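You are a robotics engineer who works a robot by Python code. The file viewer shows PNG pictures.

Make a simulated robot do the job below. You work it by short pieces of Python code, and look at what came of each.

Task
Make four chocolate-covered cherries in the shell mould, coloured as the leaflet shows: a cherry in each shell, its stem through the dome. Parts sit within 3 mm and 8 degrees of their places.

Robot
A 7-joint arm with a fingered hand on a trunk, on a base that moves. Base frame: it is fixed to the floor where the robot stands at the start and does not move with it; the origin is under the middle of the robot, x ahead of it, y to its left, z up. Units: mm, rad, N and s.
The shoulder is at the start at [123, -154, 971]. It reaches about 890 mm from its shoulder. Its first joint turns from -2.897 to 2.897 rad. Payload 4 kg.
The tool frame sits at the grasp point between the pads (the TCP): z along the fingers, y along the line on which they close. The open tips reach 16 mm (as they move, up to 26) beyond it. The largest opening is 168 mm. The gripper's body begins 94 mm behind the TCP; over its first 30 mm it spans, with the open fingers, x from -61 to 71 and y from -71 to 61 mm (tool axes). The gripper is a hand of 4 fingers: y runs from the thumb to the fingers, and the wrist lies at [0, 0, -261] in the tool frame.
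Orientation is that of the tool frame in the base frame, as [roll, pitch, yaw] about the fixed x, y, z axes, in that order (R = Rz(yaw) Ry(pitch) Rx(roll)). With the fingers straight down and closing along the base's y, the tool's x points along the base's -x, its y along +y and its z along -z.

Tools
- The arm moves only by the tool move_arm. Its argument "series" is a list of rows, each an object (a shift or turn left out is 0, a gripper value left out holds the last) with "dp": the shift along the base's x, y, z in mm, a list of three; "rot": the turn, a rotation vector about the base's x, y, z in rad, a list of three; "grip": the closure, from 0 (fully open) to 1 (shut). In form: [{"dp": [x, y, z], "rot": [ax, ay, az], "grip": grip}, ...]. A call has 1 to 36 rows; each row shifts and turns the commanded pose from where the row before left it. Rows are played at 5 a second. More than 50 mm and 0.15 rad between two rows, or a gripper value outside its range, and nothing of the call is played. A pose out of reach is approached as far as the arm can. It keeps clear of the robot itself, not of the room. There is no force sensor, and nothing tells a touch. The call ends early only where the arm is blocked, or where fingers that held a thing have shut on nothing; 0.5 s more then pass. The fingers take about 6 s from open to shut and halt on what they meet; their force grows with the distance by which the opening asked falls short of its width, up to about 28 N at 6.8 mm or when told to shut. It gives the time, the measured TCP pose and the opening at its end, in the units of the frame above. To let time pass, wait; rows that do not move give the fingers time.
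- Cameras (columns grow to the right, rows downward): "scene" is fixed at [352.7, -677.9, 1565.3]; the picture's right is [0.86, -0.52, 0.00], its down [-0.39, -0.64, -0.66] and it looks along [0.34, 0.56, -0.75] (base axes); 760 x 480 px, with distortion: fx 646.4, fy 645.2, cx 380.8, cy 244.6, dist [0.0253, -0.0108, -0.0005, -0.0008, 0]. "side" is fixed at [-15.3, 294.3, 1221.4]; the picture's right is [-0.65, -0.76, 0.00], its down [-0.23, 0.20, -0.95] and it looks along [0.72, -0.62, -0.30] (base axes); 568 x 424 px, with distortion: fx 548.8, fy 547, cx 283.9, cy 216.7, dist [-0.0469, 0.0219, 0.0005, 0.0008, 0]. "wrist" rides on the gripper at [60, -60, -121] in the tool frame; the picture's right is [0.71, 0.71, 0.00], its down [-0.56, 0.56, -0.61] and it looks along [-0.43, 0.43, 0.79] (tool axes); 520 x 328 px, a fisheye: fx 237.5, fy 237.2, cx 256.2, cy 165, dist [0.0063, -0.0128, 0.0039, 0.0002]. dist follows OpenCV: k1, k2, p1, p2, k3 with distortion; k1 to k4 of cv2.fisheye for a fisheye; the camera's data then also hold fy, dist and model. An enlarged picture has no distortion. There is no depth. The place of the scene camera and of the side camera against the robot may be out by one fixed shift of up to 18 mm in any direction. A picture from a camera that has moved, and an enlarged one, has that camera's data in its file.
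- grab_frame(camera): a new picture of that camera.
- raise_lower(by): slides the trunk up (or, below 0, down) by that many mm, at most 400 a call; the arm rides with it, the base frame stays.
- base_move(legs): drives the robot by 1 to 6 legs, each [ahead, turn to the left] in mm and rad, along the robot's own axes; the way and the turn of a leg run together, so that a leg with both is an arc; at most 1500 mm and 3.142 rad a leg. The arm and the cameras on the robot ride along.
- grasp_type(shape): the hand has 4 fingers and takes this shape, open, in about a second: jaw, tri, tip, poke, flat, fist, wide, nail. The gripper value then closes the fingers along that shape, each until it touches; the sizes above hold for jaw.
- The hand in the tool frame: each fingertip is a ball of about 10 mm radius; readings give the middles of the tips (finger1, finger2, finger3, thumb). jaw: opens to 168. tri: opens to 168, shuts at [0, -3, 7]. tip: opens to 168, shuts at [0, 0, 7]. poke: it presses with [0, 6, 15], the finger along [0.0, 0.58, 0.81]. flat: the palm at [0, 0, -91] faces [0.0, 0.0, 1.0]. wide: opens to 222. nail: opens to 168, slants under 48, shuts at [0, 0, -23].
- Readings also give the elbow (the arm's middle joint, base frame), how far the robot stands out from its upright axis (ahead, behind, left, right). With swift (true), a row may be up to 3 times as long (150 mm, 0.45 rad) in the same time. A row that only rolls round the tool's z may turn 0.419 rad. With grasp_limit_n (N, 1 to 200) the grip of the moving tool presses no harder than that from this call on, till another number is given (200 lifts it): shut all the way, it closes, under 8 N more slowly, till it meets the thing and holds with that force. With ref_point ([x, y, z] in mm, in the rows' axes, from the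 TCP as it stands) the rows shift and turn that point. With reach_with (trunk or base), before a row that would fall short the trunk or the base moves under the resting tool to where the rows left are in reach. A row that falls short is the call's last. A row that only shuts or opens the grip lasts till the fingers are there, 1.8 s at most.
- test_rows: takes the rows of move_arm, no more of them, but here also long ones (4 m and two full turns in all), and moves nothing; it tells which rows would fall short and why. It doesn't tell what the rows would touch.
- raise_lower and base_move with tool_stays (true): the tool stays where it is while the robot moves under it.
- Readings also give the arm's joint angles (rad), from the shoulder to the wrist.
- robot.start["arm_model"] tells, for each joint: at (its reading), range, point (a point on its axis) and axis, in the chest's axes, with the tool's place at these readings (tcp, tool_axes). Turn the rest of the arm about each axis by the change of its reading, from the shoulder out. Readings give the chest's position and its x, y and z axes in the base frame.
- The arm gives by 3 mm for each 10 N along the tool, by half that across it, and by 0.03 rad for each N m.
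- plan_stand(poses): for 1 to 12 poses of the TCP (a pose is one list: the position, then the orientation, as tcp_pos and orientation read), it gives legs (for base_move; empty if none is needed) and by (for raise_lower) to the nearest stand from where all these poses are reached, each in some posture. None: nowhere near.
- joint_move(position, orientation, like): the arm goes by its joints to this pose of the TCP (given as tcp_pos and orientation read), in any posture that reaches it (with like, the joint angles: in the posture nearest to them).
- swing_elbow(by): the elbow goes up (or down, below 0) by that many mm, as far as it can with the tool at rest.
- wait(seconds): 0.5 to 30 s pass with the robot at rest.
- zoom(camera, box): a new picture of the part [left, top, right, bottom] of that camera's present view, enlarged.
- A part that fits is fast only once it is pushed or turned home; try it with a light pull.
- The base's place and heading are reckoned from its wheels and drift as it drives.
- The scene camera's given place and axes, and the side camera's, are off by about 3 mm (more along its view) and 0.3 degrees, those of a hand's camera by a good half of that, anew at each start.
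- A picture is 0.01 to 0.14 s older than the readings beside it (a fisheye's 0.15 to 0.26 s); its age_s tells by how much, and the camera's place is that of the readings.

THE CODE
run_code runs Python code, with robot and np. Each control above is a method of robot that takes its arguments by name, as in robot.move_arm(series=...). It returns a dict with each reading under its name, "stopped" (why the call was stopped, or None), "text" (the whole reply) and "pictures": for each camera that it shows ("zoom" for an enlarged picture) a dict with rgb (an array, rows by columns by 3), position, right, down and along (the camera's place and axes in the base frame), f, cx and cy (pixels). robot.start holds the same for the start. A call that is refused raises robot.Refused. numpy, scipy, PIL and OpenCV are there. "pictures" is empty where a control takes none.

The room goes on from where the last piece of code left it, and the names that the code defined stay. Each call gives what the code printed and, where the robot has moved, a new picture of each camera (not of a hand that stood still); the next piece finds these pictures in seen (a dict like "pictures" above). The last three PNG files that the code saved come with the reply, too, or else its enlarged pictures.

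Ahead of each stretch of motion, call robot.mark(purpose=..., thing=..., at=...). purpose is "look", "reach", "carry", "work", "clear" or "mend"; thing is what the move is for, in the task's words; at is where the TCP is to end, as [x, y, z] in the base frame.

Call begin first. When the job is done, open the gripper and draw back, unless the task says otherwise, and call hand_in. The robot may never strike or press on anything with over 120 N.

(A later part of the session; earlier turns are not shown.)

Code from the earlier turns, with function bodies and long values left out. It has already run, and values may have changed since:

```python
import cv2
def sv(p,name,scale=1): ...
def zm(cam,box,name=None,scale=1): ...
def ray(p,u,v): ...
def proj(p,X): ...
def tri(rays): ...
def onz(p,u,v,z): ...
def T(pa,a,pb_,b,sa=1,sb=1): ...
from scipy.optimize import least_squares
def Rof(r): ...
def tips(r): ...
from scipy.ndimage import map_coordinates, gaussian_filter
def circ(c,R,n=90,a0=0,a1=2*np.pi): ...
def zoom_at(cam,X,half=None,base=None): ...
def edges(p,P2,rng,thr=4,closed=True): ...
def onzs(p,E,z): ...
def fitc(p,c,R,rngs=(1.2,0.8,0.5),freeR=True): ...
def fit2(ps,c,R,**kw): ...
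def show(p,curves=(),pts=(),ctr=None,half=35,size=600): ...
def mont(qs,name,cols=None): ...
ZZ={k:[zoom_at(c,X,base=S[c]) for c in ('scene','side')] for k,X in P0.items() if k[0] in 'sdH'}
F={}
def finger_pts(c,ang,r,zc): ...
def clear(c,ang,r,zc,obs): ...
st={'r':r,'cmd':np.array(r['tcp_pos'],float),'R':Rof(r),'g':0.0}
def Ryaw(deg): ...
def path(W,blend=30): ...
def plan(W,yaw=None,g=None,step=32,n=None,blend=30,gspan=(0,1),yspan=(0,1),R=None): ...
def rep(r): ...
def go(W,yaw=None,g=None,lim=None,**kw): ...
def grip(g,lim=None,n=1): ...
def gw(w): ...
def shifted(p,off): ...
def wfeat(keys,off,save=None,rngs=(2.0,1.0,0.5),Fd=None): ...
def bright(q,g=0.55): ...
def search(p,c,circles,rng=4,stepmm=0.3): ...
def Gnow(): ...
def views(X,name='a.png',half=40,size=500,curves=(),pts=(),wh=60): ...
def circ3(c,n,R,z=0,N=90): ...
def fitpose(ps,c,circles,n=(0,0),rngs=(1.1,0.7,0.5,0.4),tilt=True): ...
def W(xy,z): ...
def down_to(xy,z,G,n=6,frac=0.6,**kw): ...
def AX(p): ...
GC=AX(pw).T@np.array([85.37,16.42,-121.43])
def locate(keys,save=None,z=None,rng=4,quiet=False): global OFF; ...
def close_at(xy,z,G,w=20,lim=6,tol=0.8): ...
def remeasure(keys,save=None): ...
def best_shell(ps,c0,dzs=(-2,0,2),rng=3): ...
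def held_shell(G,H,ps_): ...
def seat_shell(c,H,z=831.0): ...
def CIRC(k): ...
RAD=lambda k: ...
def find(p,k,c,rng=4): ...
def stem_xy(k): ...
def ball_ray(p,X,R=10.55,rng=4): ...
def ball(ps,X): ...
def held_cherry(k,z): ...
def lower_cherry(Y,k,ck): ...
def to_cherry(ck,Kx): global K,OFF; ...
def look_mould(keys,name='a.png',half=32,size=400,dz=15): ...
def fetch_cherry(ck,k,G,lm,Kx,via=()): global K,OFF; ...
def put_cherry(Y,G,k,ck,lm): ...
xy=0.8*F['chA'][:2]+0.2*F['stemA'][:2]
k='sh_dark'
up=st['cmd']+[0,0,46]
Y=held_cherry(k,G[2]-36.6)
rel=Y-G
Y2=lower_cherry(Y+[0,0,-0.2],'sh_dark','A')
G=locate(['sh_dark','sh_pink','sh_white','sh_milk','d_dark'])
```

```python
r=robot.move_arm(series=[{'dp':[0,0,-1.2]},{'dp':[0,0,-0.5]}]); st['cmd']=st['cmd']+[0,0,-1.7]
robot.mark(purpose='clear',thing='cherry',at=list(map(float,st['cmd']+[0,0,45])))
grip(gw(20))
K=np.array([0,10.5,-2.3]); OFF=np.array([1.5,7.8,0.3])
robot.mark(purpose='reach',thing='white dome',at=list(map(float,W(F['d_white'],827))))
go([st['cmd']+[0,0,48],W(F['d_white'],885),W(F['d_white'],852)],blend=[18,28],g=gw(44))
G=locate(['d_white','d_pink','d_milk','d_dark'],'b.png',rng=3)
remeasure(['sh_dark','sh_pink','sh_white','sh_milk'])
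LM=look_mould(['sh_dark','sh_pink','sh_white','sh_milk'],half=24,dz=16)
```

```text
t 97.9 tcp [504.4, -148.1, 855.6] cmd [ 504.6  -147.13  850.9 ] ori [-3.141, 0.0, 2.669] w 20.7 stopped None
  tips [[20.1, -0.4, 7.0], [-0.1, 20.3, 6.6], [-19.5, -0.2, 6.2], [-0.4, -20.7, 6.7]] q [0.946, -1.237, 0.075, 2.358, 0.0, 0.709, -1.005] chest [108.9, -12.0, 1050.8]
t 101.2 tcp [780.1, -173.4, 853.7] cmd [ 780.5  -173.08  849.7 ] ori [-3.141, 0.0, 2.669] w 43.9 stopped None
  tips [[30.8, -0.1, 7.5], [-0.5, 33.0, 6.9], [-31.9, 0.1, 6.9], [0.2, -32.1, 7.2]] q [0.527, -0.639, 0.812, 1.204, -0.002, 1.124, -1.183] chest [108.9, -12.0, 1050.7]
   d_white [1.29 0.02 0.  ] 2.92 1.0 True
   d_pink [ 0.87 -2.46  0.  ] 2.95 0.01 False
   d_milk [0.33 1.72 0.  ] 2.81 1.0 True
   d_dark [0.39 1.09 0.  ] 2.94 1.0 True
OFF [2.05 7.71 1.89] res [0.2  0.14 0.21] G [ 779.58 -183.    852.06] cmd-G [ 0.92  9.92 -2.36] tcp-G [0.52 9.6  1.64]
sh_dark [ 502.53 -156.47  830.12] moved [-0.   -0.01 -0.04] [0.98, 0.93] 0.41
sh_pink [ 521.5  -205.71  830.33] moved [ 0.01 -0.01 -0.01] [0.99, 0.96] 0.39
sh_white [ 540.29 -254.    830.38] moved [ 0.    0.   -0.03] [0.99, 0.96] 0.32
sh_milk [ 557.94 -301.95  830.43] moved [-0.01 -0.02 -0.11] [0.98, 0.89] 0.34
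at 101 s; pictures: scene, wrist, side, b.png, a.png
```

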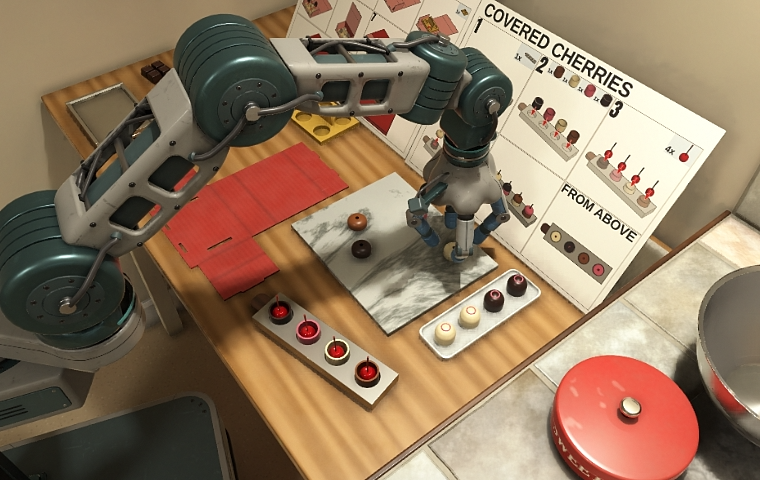

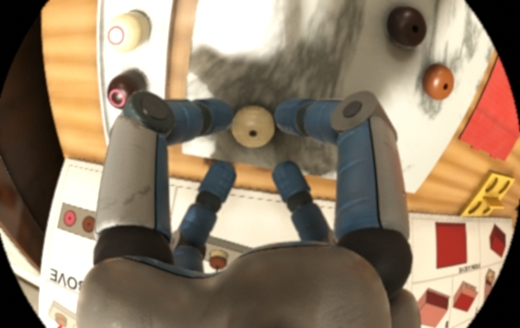

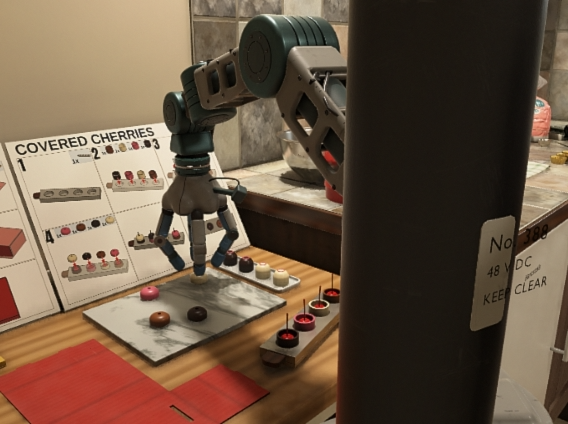

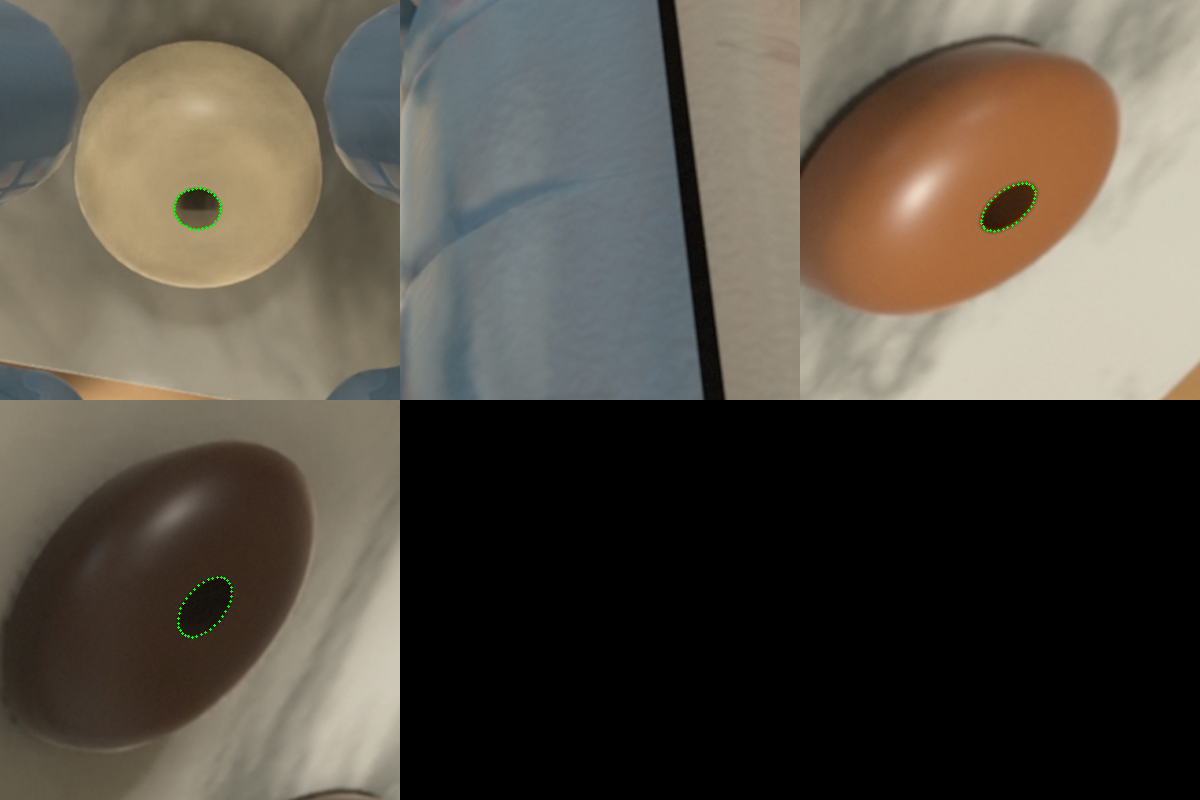

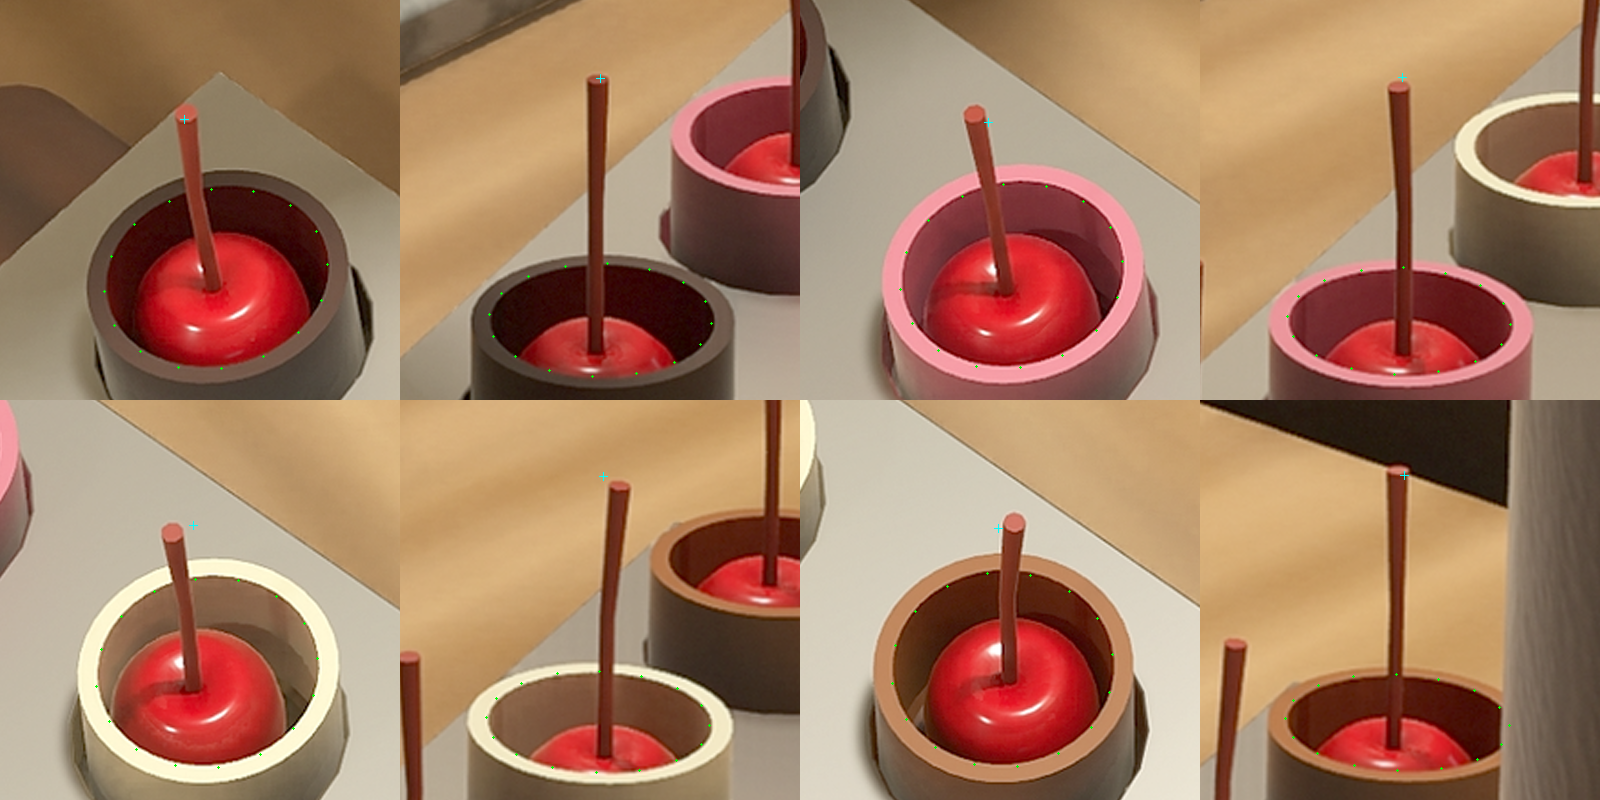

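```python
man={'sh_dark':((187,114),(198,79),(212,288),(196,351)),'sh_pink':((175,114),(198.5,87),(204,291),(204,352)),'sh_white':((172.5,132),(219.5,86),(191.5,288),(205.5,354)),'sh_milk':((215,122),(198,70),(209,280),(193,345))}
BASE={}
for k,(a,b,c_,d_) in man.items():
    q=[show(p,[],[],F[k]+[0,0,16],24,400) for p in LM[k]]; X,e=T(q[0],a,q[1],b); Xb,eb=T(q[0],c_,q[1],d_)
    F['st_'+k[3:]]=X; BASE[k]=Xb; print(k,'tip',X-F[k],e,'base',Xb-F[k],eb)
r=down_to(F['d_white'],826.8,G,n=6)
G=locate(['d_white','d_milk','d_dark'],rng=3)
ps_,qs=views(F['d_white']-[0,0,8],half=40)
```

```text
sh_dark tip [ 0.44  0.25 32.19] 0.28 base [-0.47  1.24 -3.64] 0.24
sh_pink tip [-1.01  1.73 32.03] 0.31 base [-1.21  0.44 -3.58] 0.27
sh_white tip [-2.75  0.22 32.14] 0.32 base [-2.    0.71 -3.36] 0.2
sh_milk tip [ 1.89 -0.57 32.31] 0.35 base [ 0.76 -0.18 -3.4 ] 0.13
t 102.7 tcp [781.8, -176.7, 828.5] cmd [ 781.43 -173.66  824.44] ori [-3.141, 0.0, 2.669] w 43.9 stopped None
  tips [[30.8, -0.1, 7.5], [-0.5, 33.0, 6.9], [-31.9, 0.1, 6.9], [0.2, -32.1, 7.2]] q [0.525, -0.635, 0.859, 1.213, 0.0, 1.07, -1.187] chest [109.0, -12.0, 1050.7]
   d_white [-0.61 -0.06  0.  ] 2.88 1.0 True
   d_milk [ 0.03 -1.58  0.  ] 2.55 1.0 True
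   d_dark [ 0.72 -1.09  0.  ] 2.8 1.0 True
OFF [2.2  7.86 0.52] res [0.14 0.26 0.18] G [ 781.23 -183.81  827.85] cmd-G [ 0.2  10.15 -3.41] tcp-G [0.57 7.11 0.65]
at 103 s; pictures: scene, wrist, side, a.png
```

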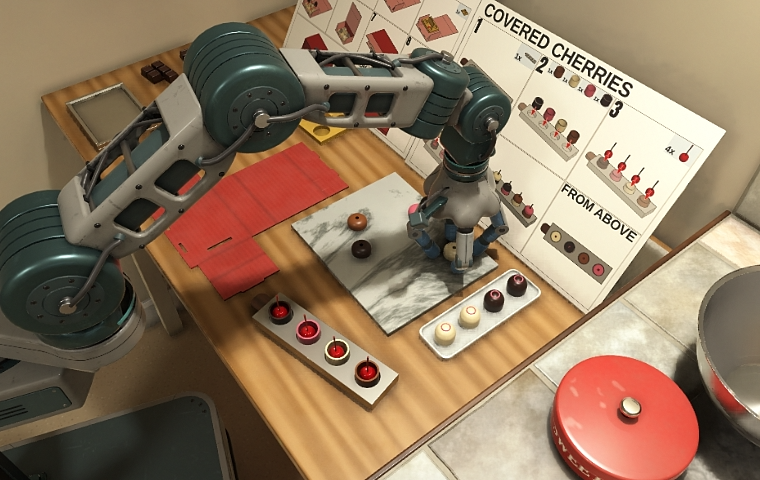

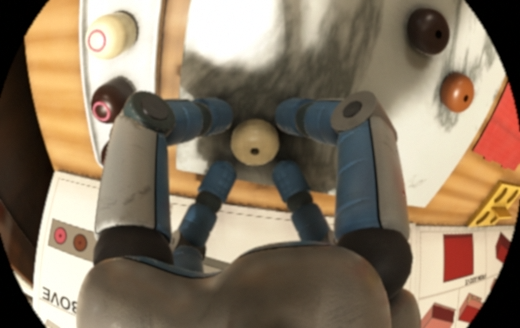

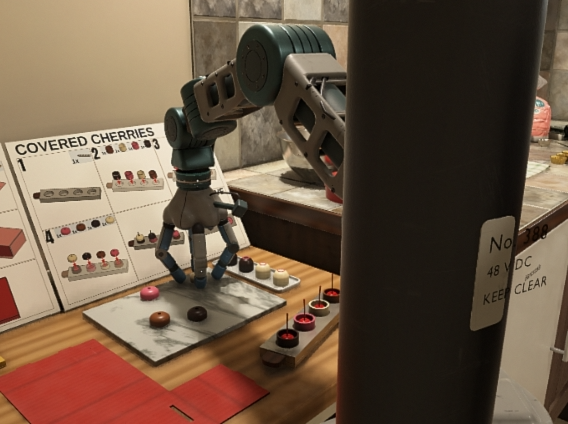

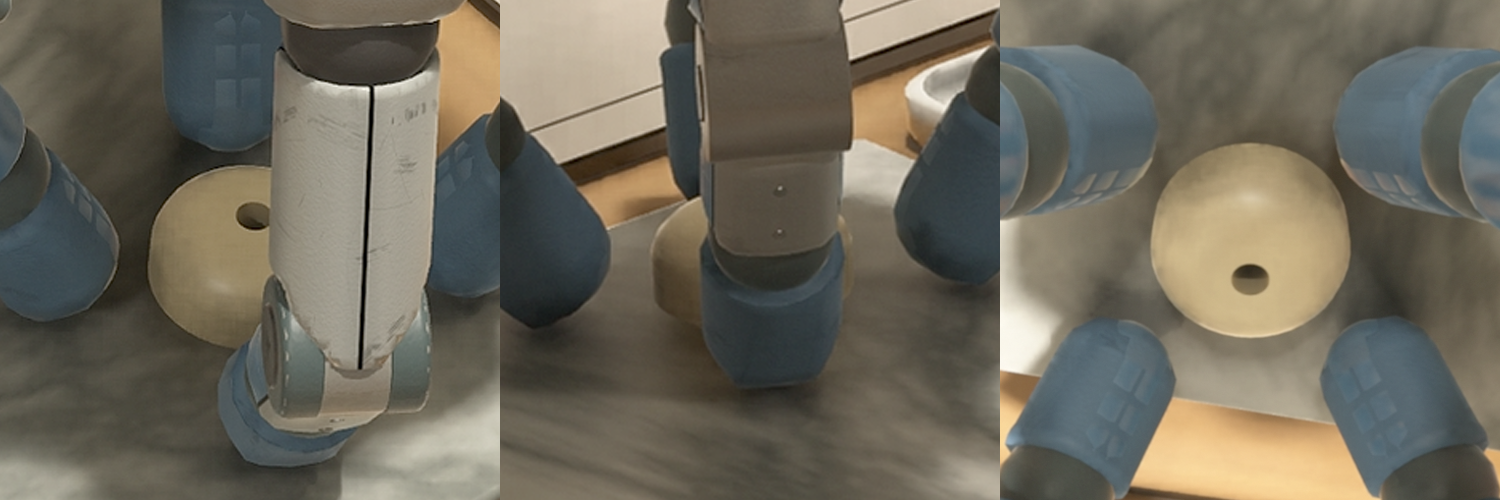

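```python
G=close_at(F['d_white'],827.0,G,w=20,lim=3,tol=0.5)
ps_,qs=views(F['d_white']-[0,0,8],half=32,curves=[circ(F['d_white'],2.88,10),circ(F['d_white']-[0,0,14],16,30)])
```

```text
t 103.8 tcp [780.8, -175.0, 828.7] cmd [ 780.7  -173.44  823.59] ori [3.141, 0.0, 2.669] w 30.2 stopped None
  tips [[23.0, -0.4, 5.7], [-0.2, 23.7, 5.8], [-23.3, 0.7, 5.6], [0.1, -23.4, 6.4]] q [0.525, -0.635, 0.86, 1.213, -0.002, 1.066, -1.185] chest [108.8, -12.0, 1050.7]
at 104 s; pictures: scene, wrist, side, a.png
```

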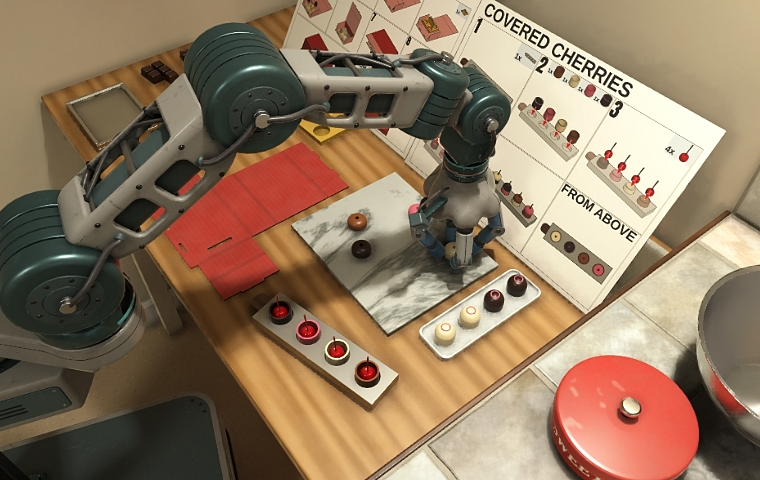

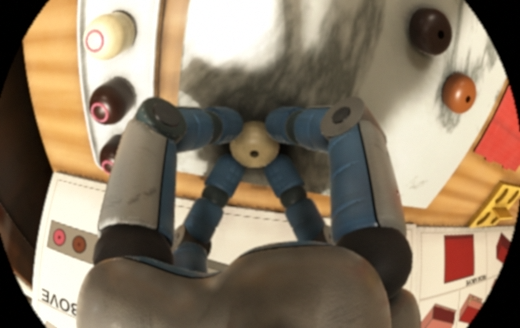

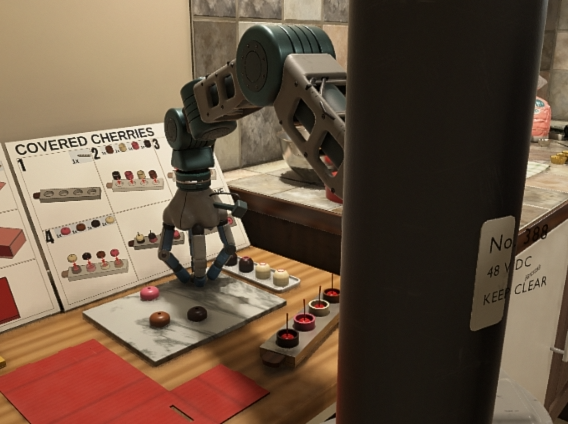

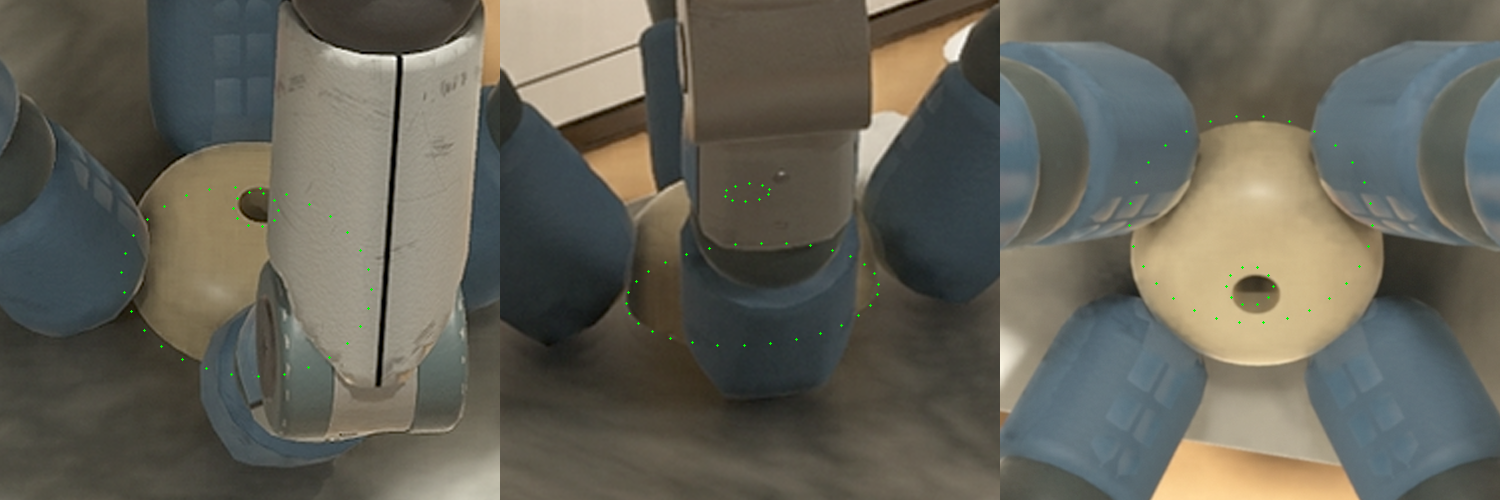

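```python
from scipy.spatial import ConvexHull
def dome_pts(x,pr):
    R,z0,pw_,zb=pr; t=np.linspace(0,1,14); r_=2.88+(R-2.88)*np.sin(t*np.pi/2)
    f=lambda r_:(np.clip(1-(r_/R)**pw_,0,1))**(1/pw_); z=z0-z0*f(r_)/f(2.88)
    return np.vstack([circ3(x[:3],x[3:5],a,b,48) for a,b in list(zip(r_,z))+[(R,zb),(12.8,-17)]])
def hull(p,x,pr):
    q=proj(p,dome_pts(x,pr)); return q,ConvexHull(q)
def outline(p,x,pr,N=100):
    q,h=hull(p,x,pr); V=q[np.r_[h.vertices,h.vertices[0]]]; s=np.r_[0,np.cumsum(np.linalg.norm(np.diff(V,axis=0),axis=1))]
    u=np.linspace(0,s[-1],N,endpoint=False); return np.stack([np.interp(u,s,V[:,i]) for i in range(2)],1)
def kpx(p,X): return p['f']/((np.array(X[:3])-p['position'])@p['along'])
def sil_res(p,E,x,pr):
    q,h=hull(p,x,pr); return (E@h.equations[:,:2].T+h.equations[:,2]).max(1)/kpx(p,x)
PR=np.array([15.9,-7.5,2.1,-14.])
for it in range(2):
    D=[(p,np.r_[F[k],0,0]) for k in ('d_pink','d_white','d_milk') for p in ZZ[k]]
    D=[(p,x,edges(p,outline(p,x,PR),(0.9,0.5)[it]*kpx(p,x))) for p,x in D]
    s=least_squares(lambda pr:np.concatenate([sil_res(p,E,x,pr) for p,x,E in D]),PR,loss='cauchy',f_scale=0.1,diff_step=1e-3); PR=s.x
print('profile',PR,np.median(abs(s.fun)))
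def carry_dome(k,name,Kx,yaw=None,zh=890,via=()):
    global K,OFF
    tip=F['st_'+k[3:]]
    robot.mark(purpose='carry',thing=name,at=list(map(float,np.r_[tip[:2],848]+Kx)))
    up=st['cmd']+[0,0,74]; K=np.array(Kx)
    go([up]+[W(v,903) for v in via]+[W(tip,903),W(tip,zh)],blend=[45]+[40]*len(via)+[11],step=28,yaw=yaw,yspan=(0.2,0.8))
    OFF=np.array([3.5,7.5,0.3])
    return locate(['sh_dark','sh_pink','sh_white','sh_milk'],'b.png')
G=carry_dome('sh_dark','white dome',[2,9.6,-2.8])
ps_,qs=views(G-[0,0,17],half=36,pts=[F['st_dark']])
```

```text
profile [ 15.86  -9.22   2.65 -13.94] 0.07281464678958496
t 107.5 tcp [504.4, -147.9, 891.0] cmd [ 504.98 -146.62  887.2 ] ori [-3.141, 0.002, 2.669] w 29.1 stopped None
  tips [[23.0, -0.4, 5.7], [0.8, 23.5, 7.4], [-23.3, 0.7, 5.6], [0.1, -23.4, 6.4]] q [0.935, -1.225, -0.031, 2.32, 0.0, 0.852, -1.007] chest [108.6, -11.9, 1049.9]
   sh_dark [-3.78 -2.65  0.  ] 13.56 0.28 False
   sh_pink [ 0.93 -0.57  0.  ] 13.69 0.3 False
   sh_white [ 0.58 -0.56  0.  ] 13.41 0.23 False
   sh_milk [ 0.5  -0.55  0.  ] 13.23 0.98 True
OFF [4.   6.95 0.3 ] res [] G [ 502.93 -156.78  890.51] cmd-G [ 2.05 10.16 -3.31] tcp-G [1.47 8.88 0.49]
at 108 s; pictures: scene, wrist, side, b.png, a.png
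```

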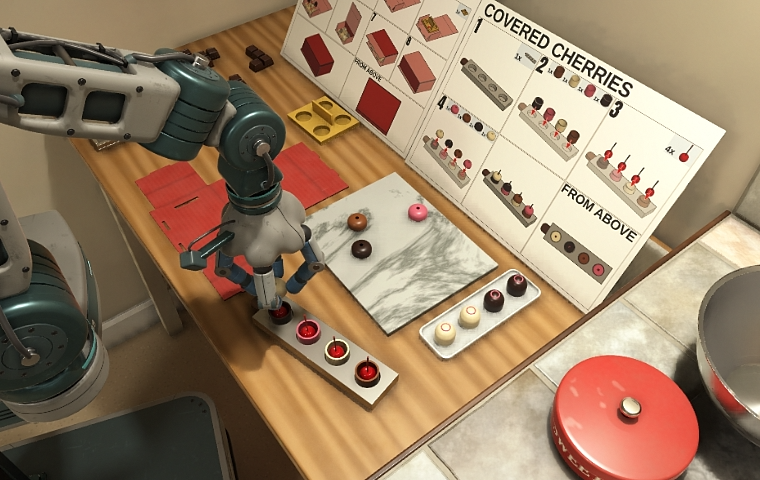

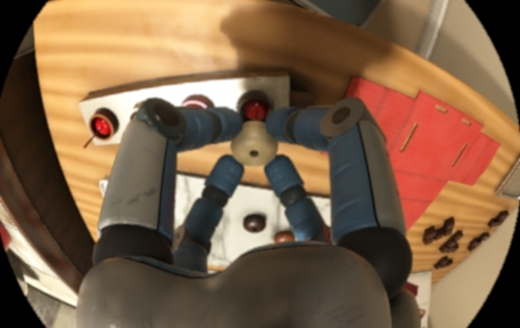

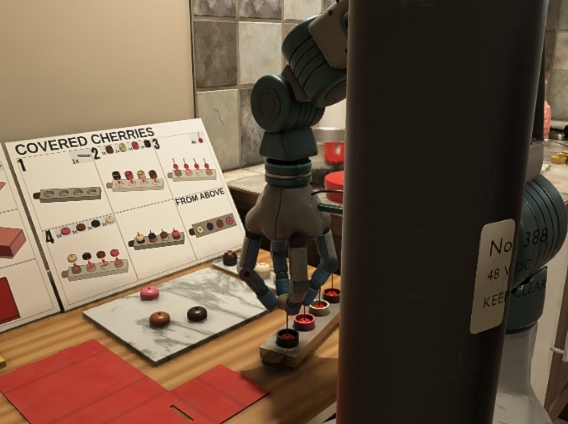

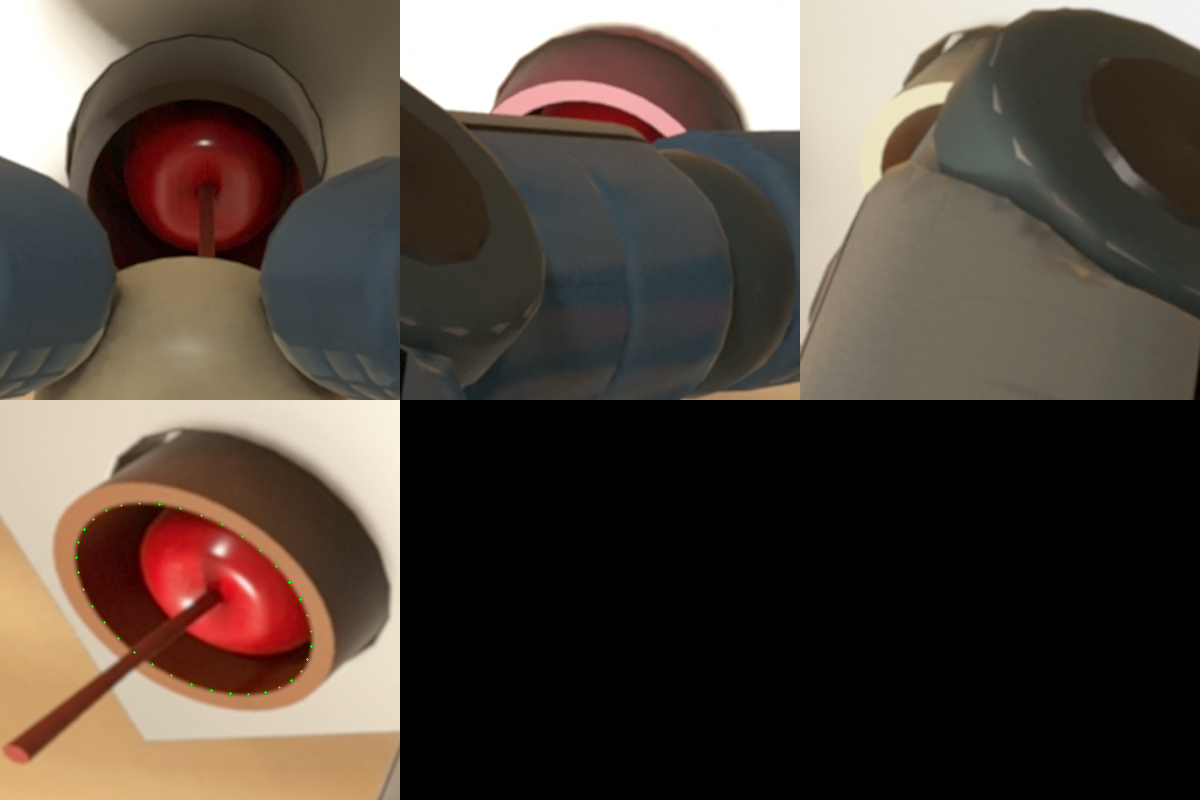

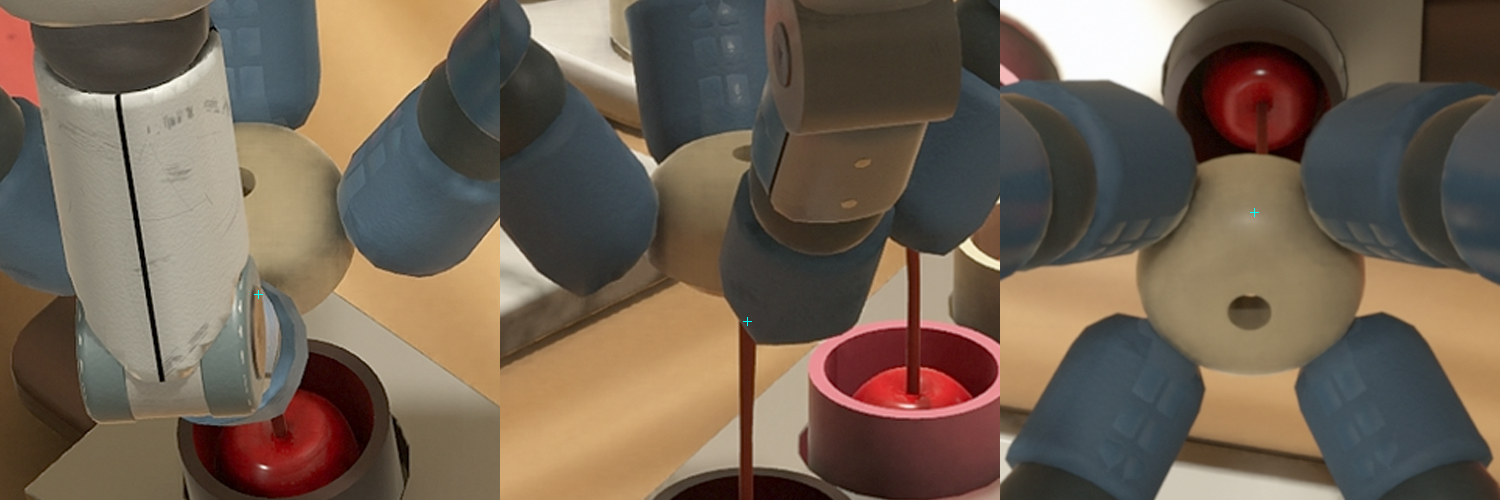

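```python
def dirs(p,E): return ((E[:,0]-p['cx'])/p['f'])[:,None]*p['right']+((E[:,1]-p['cy'])/p['f'])[:,None]*p['down']+p['along']
def locate2(keys,save=None):
    global OFF
    fr=robot.grab_frame(camera='wrist')['pictures']['wrist']; base=shifted(fr,OFF); items=[]
    for k in keys:
        u,v=proj(base,F[k])[0]
        if not(0<u<520 and -10<v<328): continue
        items.append((k,zoom_at('wrist',F[k],half=43,base=base)))
    cs=lambda k:[(13.4,0),(15.9,0)] if k[:2]=='sh' else [(2.84,0)] if k[0]=='d' else [(1.25,0)]
    # coarse search on gradient score
    pre=[]
    for k,p in items:
        im=gaussian_filter(np.sqrt(p['rgb'].astype(float))*16,(1.5,1.5,0)); gy,gx=np.gradient(im,axis=(0,1)); q0=shifted(p,OFF)
        for R,z in cs(k):
            P=circ(F[k],R,60 if R>5 else 30); q=proj(q0,P); t=np.roll(q,-1,0)-np.roll(q,1,0); t/=np.linalg.norm(t,axis=1)[:,None]
            pre.append((q0,P,np.stack([t[:,1],-t[:,0]],1),gx,gy))
    def score(d):
        s=0
        for q0,P,N,gx,gy in pre:
            q=np.round(proj(q0,P+d)).astype(int); m=(q.min(1)>0)&(q[:,0]<gx.shape[1])&(q[:,1]<gx.shape[0]); q=q[m]
            s+=np.sqrt(np.linalg.norm(gx[q[:,1],q[:,0]]*N[m,:1]+gy[q[:,1],q[:,0]]*N[m,1:],axis=1)).sum()
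        return s
    g=np.arange(-3.2,3.21,0.4); d=max((np.array([a,b,c]) for a in g for b in g for c in np.arange(-3,3.1,0.6)),key=score)
    for rg in (0.6,0.4):
        D=[]
        for k,p in items:
            q0=shifted(p,OFF)
            for R,z in cs(k):
                E=edges(q0,proj(q0,circ(F[k]+d,R,90 if R>5 else 40)),max(rg*kpx(q0,F[k]),1.8))
                if len(E): D.append((k,R,q0['position'],dirs(q0,E)))
        def f(d,split=False):
            o=[np.linalg.norm((C+dd*((F[k][2]+d[2]-C[2])/dd[:,2])[:,None]-F[k]-d)[:,:2],axis=1)-R for k,R,C,dd in D]
            return o if split else np.concatenate(o)
        s=least_squares(f,d,loss='cauchy',f_scale=0.12); d=s.x
    OFF=OFF+d; G=fr['position']-OFF+AX(fr)@GC; st['G']=G
    print('inl',[(a[0],int((abs(b)<0.25).sum())) for a,b in zip(D,f(d,True))]); print('OFF',OFF,'G',G,'cmd-G',st['cmd']-G,'tcp-G',st['r']['tcp_pos']-G)
    if save: mont([show(bright(shifted(p,OFF),.6),[circ(F[k],R,30) for R,z in cs(k)],[],F[k],22,400) for k,p in items],save,3)
    return G
def fit_dome(ps,x0,rng=2.5,tilt=True):
    best=None
    for dz in (-1.5,0,1.5):
        c=search(ps[2],np.array(x0[:3])+[0,0,dz],[(2.84,0)],rng+1,0.2); x=np.r_[c,0,0]
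        for it,rg in enumerate((1.2,0.8,0.5,0.4)):
            Ds=[(p,edges(p,outline(p,x,PR),max(rg*kpx(p,x),1.8))) for p in ps]; Ds=[a for a in Ds if len(a[1])]
            Dh=[(p,edges(p,proj(p,circ3(x[:3],x[3:],2.86,0,36)),max(rg*kpx(p,x),1.8))) for p in ps]; Dh=[(p['position'],dirs(p,E)) for p,E in Dh if len(E)]
            def f(x,split=False):
                nn=np.r_[x[3:],1];nn/=np.linalg.norm(nn)
                o=[sil_res(p,E,x,PR) for p,E in Ds]+[np.linalg.norm(C+d*(((x[:3]-C)@nn)/(d@nn))[:,None]-x[:3],axis=1)-2.86 for C,d in Dh]
                return o if split else np.concatenate(o+[np.tile(x[3:],20)*(0.3 if (tilt and it>0) else 10)])
            s=least_squares(lambda u:f(x+u),np.zeros(5),loss='cauchy',f_scale=0.12,x_scale=[1,1,1,.05,.05],max_nfev=25); x=x+s.x
        inl=[int((abs(o)<0.2).sum()) for o in f(x,True)]
        if best is None or sum(inl)>sum(best[1]): best=(x,inl)
    return best
def draw_dome(ps,x,tip,name='a.png',half=30):
    qs=[]
    for p in ps:
        q=show(bright(p,.6),[circ3(x[:3],x[3:],2.86,0,12)],[tip],x[:3]-[0,0,12],half,520)
        for u,v in outline(q,x,PR,44): cv2.circle(q['rgb'],(int(round(u)),int(round(v))),1,(0,255,0),-1)
        qs.append(q)
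    mont(qs,name)
def held_dome(G,k,rel=(0.3,0.3,-3.5)):
    ps,_=views(G-[0,0,15],name=None)
    x,inl=fit_dome(ps,G+rel); tip=F['st_'+k[3:]]
    print('dome',x[:3],'tilt',np.degrees(x[3:]),inl,'rel G',x[:3]-G,'to tip',x[:3]-tip,'to shell',x[:3]-F[k]); draw_dome(ps,x,tip); st['ps']=ps
    return x
G=locate2(['sh_dark','sh_pink','sh_white','sh_milk','d_dark','st_milk'],'b.png')
x=held_dome(G,'sh_dark')
```

```text
inl [('sh_dark', 47), ('sh_dark', 35), ('sh_pink', 29), ('sh_pink', 26), ('sh_white', 20), ('sh_white', 10), ('sh_milk', 67), ('sh_milk', 81), ('d_dark', 23), ('st_milk', 19)]
OFF [4.   6.95 0.3 ] G [ 502.93 -156.78  890.51] cmd-G [ 2.05 10.16 -3.31] tcp-G [1.47 8.88 0.49]
dome [ 502.71 -156.83  889.37] tilt [ 2.8  -0.01] [29, 26, 62, 13, 2, 36] rel G [-0.22 -0.05 -1.13] to tip [-0.27 -0.61 27.06] to shell [ 0.18 -0.35 59.25]
at 108 s; pictures: b.png, a.png
```

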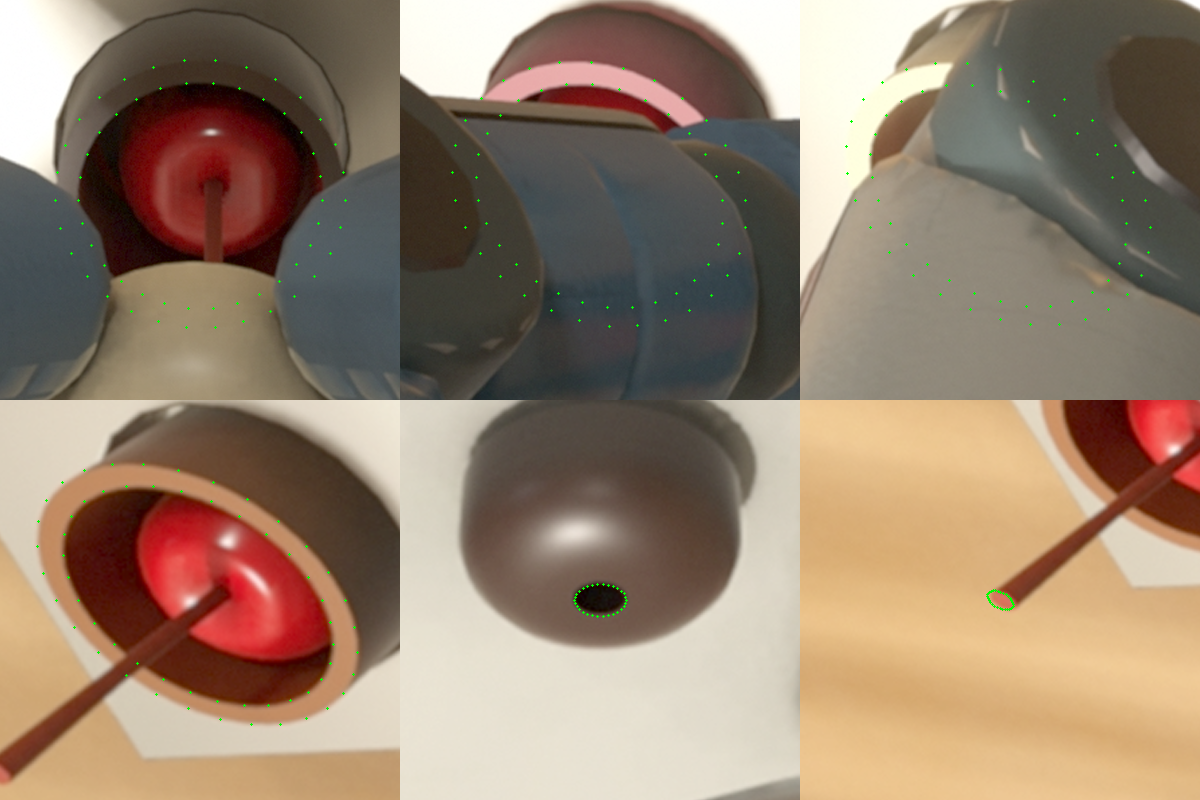

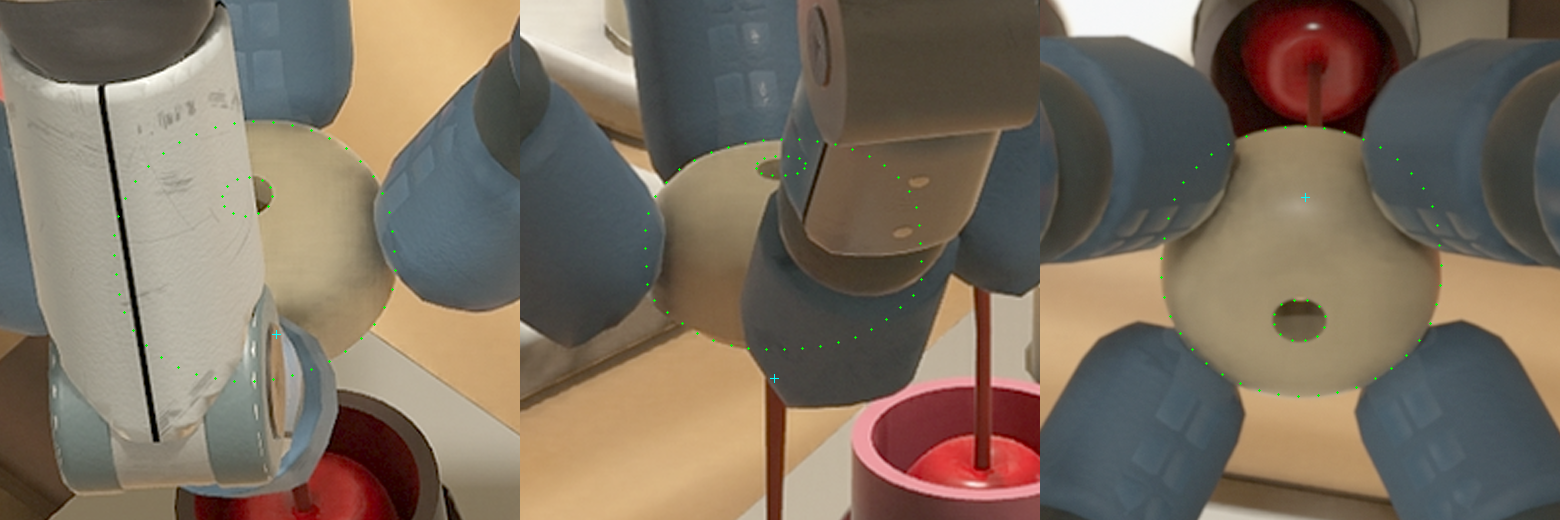

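```python
import scipy.optimize as so
def least_squares(f,x0,**kw):
    x0=np.array(x0,float); kw.pop('diff_step',None)
    s=so.least_squares(lambda u:f(x0+u),np.zeros(len(x0)),**kw); s.x=s.x+x0; return s
G=locate2(['sh_dark','sh_pink','sh_white','sh_milk','d_dark','st_milk'])
x=held_dome(G,'sh_dark',rel=(0,0,-1.8))
print(fit_dome(st['ps'],x,tilt=False))
```

```text
inl [('sh_dark', 47), ('sh_dark', 34), ('sh_pink', 27), ('sh_pink', 28), ('sh_white', 19), ('sh_white', 7), ('sh_milk', 59), ('sh_milk', 85), ('d_dark', 28), ('st_milk', 34)]
OFF [4.14 6.96 0.06] G [ 502.79 -156.8   890.74] cmd-G [ 2.19 10.17 -3.54] tcp-G [1.61 8.9  0.26]
dome [ 502.72 -156.81  889.4 ] tilt [ 2.78 -0.05] [33, 27, 62, 14, 2, 36] rel G [-0.07 -0.01 -1.34] to tip [-0.26 -0.59 27.09] to shell [ 0.18 -0.33 59.28]
(array([ 502.68, -156.82,  889.4 ,    0.04,   -0.  ]), [32, 28, 63, 13, 1, 34])
at 108 s; pictures: a.png
```

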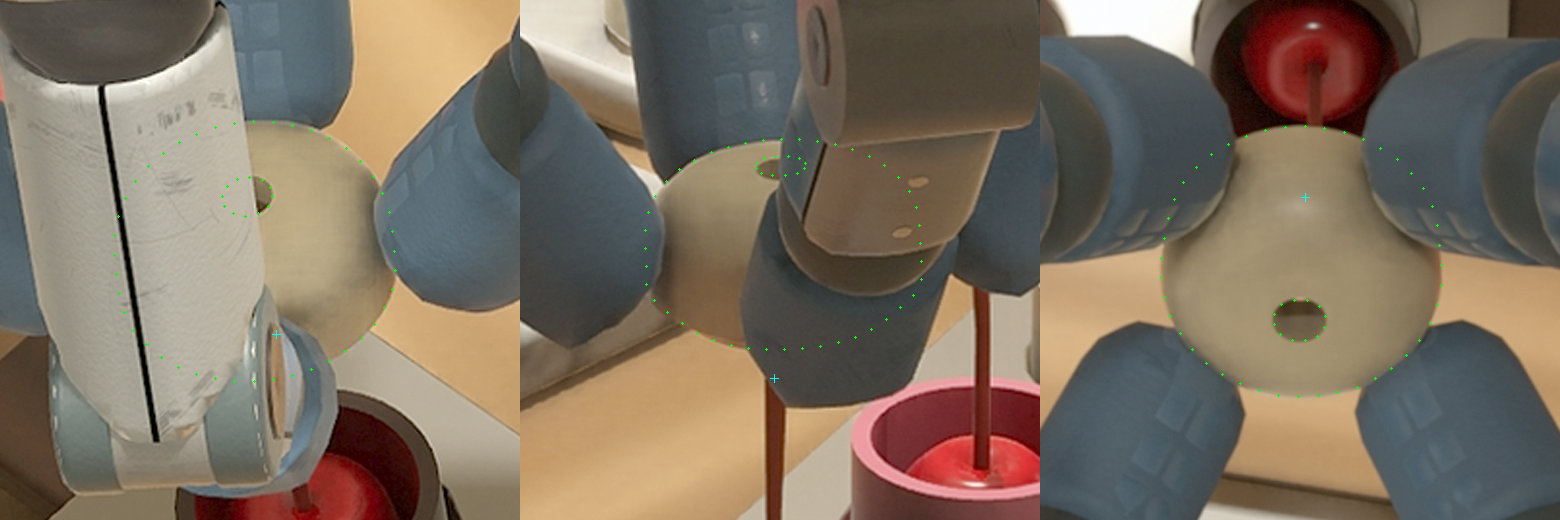

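```python
def mouth(x,depth=5): return x[:3]-depth*np.r_[x[3:],1]
def aim(k,w=0.3): t=F['st_'+k[3:]]; return t[:2]+w*(BASE[k]-t)[:2]
def dome_step(x,k,xy,ztop,n,lm,frac=0.6,depth=5,dead=0.35):
    d=np.r_[xy-mouth(x,depth)[:2],ztop-x[2]]
    if np.linalg.norm(d[:2])<dead: d[:2]=0
    rel=x[:3]-st['G']; t1=st['cmd']+d; print('step',d)
    go([t1+[0,0,-d[2]*frac],t1],n=n,blend=2)
    G=locate2(lm); x=held_dome(G,k,rel=rel); print('mouth-aim',mouth(x)[:2]-aim(k)); return x
LM1=['sh_dark','sh_pink','sh_white','sh_milk','d_dark','st_milk']
x=dome_step(x,'sh_dark',aim('sh_dark'),F['st_dark'][2]+18.5,3,LM1)
```

```text
step [ 0.23  0.88 -8.59]
t 108.5 tcp [505.9, -147.5, 880.8] cmd [ 505.21 -145.75  878.61] ori [-3.141, 0.0, 2.669] w 30.1 stopped None
  tips [[23.0, -0.4, 5.7], [0.8, 23.5, 7.4], [-23.3, 0.7, 5.6], [0.1, -23.4, 6.4]] q [0.932, -1.223, -0.007, 2.332, 0.0, 0.817, -1.005] chest [108.7, -11.9, 1049.9]
inl [('sh_dark', 38), ('sh_dark', 33), ('sh_pink', 5), ('sh_pink', 23), ('sh_white', 33), ('sh_white', 15), ('sh_milk', 54), ('sh_milk', 85), ('d_dark', 24), ('st_milk', 29)]
OFF [3.08 6.74 0.59] G [ 503.43 -155.64  882.06] cmd-G [ 1.78  9.9  -3.44] tcp-G [ 2.47  8.14 -1.26]
dome [ 503.7  -155.47  880.22] tilt [2.39 0.32] [29, 29, 60, 14, 2, 26] rel G [ 0.27  0.17 -1.84] to tip [ 0.72  0.75 17.91] to shell [ 1.17  1.   50.1 ]
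mouth-aim [0.79 0.43]
at 109 s; pictures: scene, wrist, side, a.png
```

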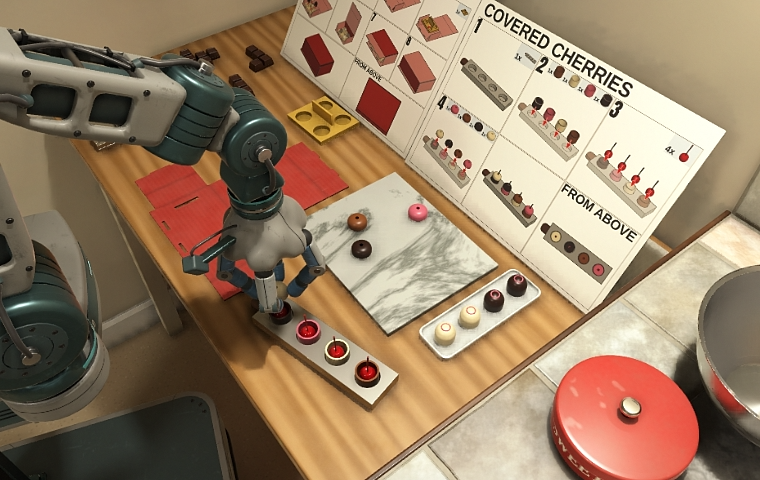

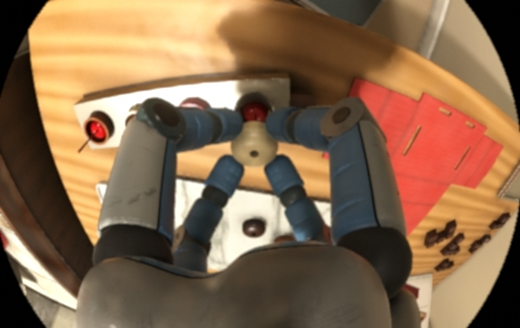

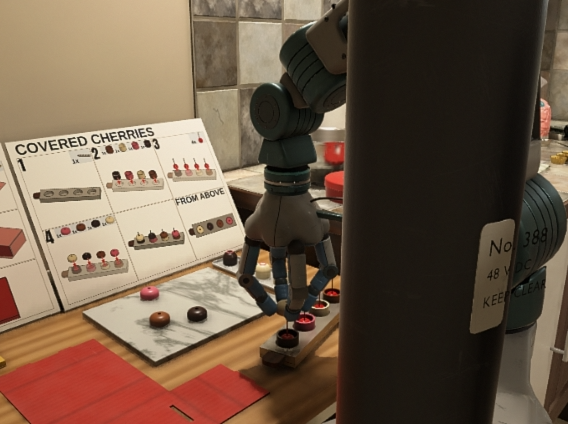

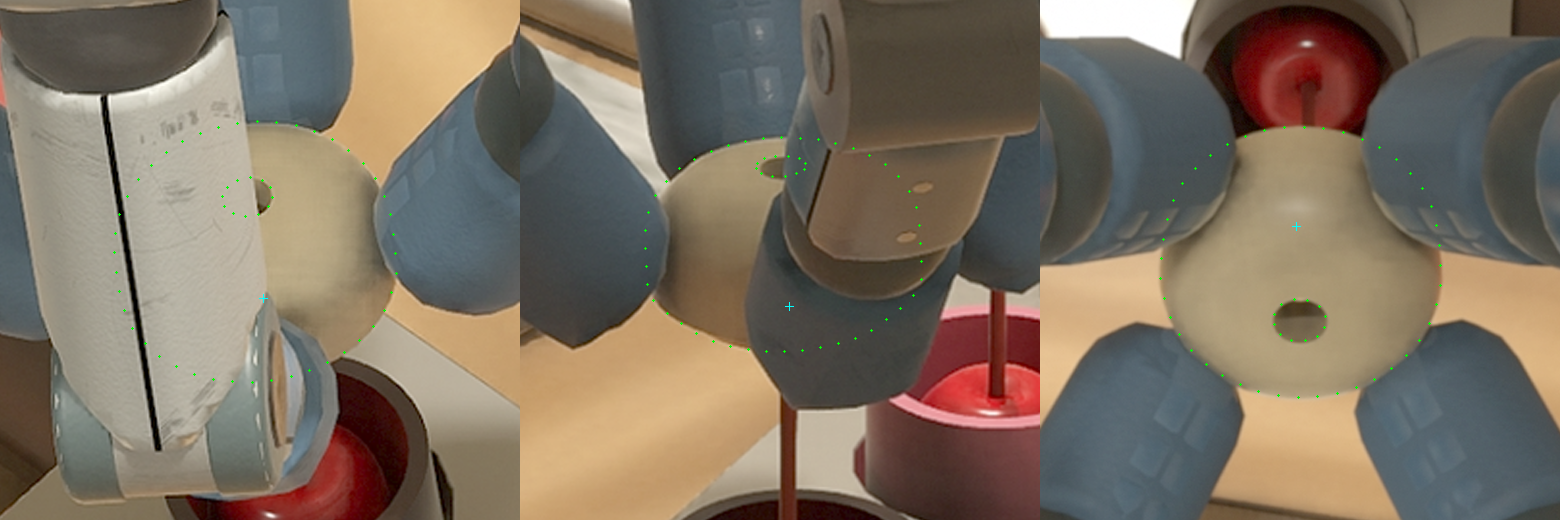

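```python
x=dome_step(x,'sh_dark',aim('sh_dark')+[0.1,0.1],F['st_dark'][2]-3,7,LM1,frac=0.85)
```

```text
step [ -0.69  -0.33 -20.91]
t 110.4 tcp [503.0, -147.6, 861.9] cmd [ 504.52 -146.08  857.71] ori [-3.141, 0.0, 2.669] w 29.8 stopped None
  tips [[23.0, -0.4, 5.7], [0.5, 23.1, 5.5], [-23.3, 0.7, 5.6], [0.1, -23.4, 6.4]] q [0.929, -1.222, 0.038, 2.367, 0.0, 0.735, -1.005] chest [108.6, -11.9, 1049.9]
inl [('sh_dark', 12), ('sh_dark', 15), ('sh_pink', 8), ('sh_pink', 13), ('sh_white', 32), ('sh_white', 34), ('sh_milk', 67), ('sh_milk', 85), ('d_dark', 7), ('st_milk', 25)]
OFF [4.35 5.43 0.27] G [ 500.97 -155.28  861.11] cmd-G [ 3.55  9.2  -3.41] tcp-G [2.03 7.68 0.79]
dome [ 500.45 -155.04  860.  ] tilt [1.45 1.4 ] [15, 29, 62, 2, 7, 32] rel G [-0.52  0.23 -1.12] to tip [-2.53  1.18 -2.32] to shell [-2.09  1.43 29.88]
mouth-aim [-2.38  0.76]
at 110 s; pictures: scene, wrist, side, a.png
```

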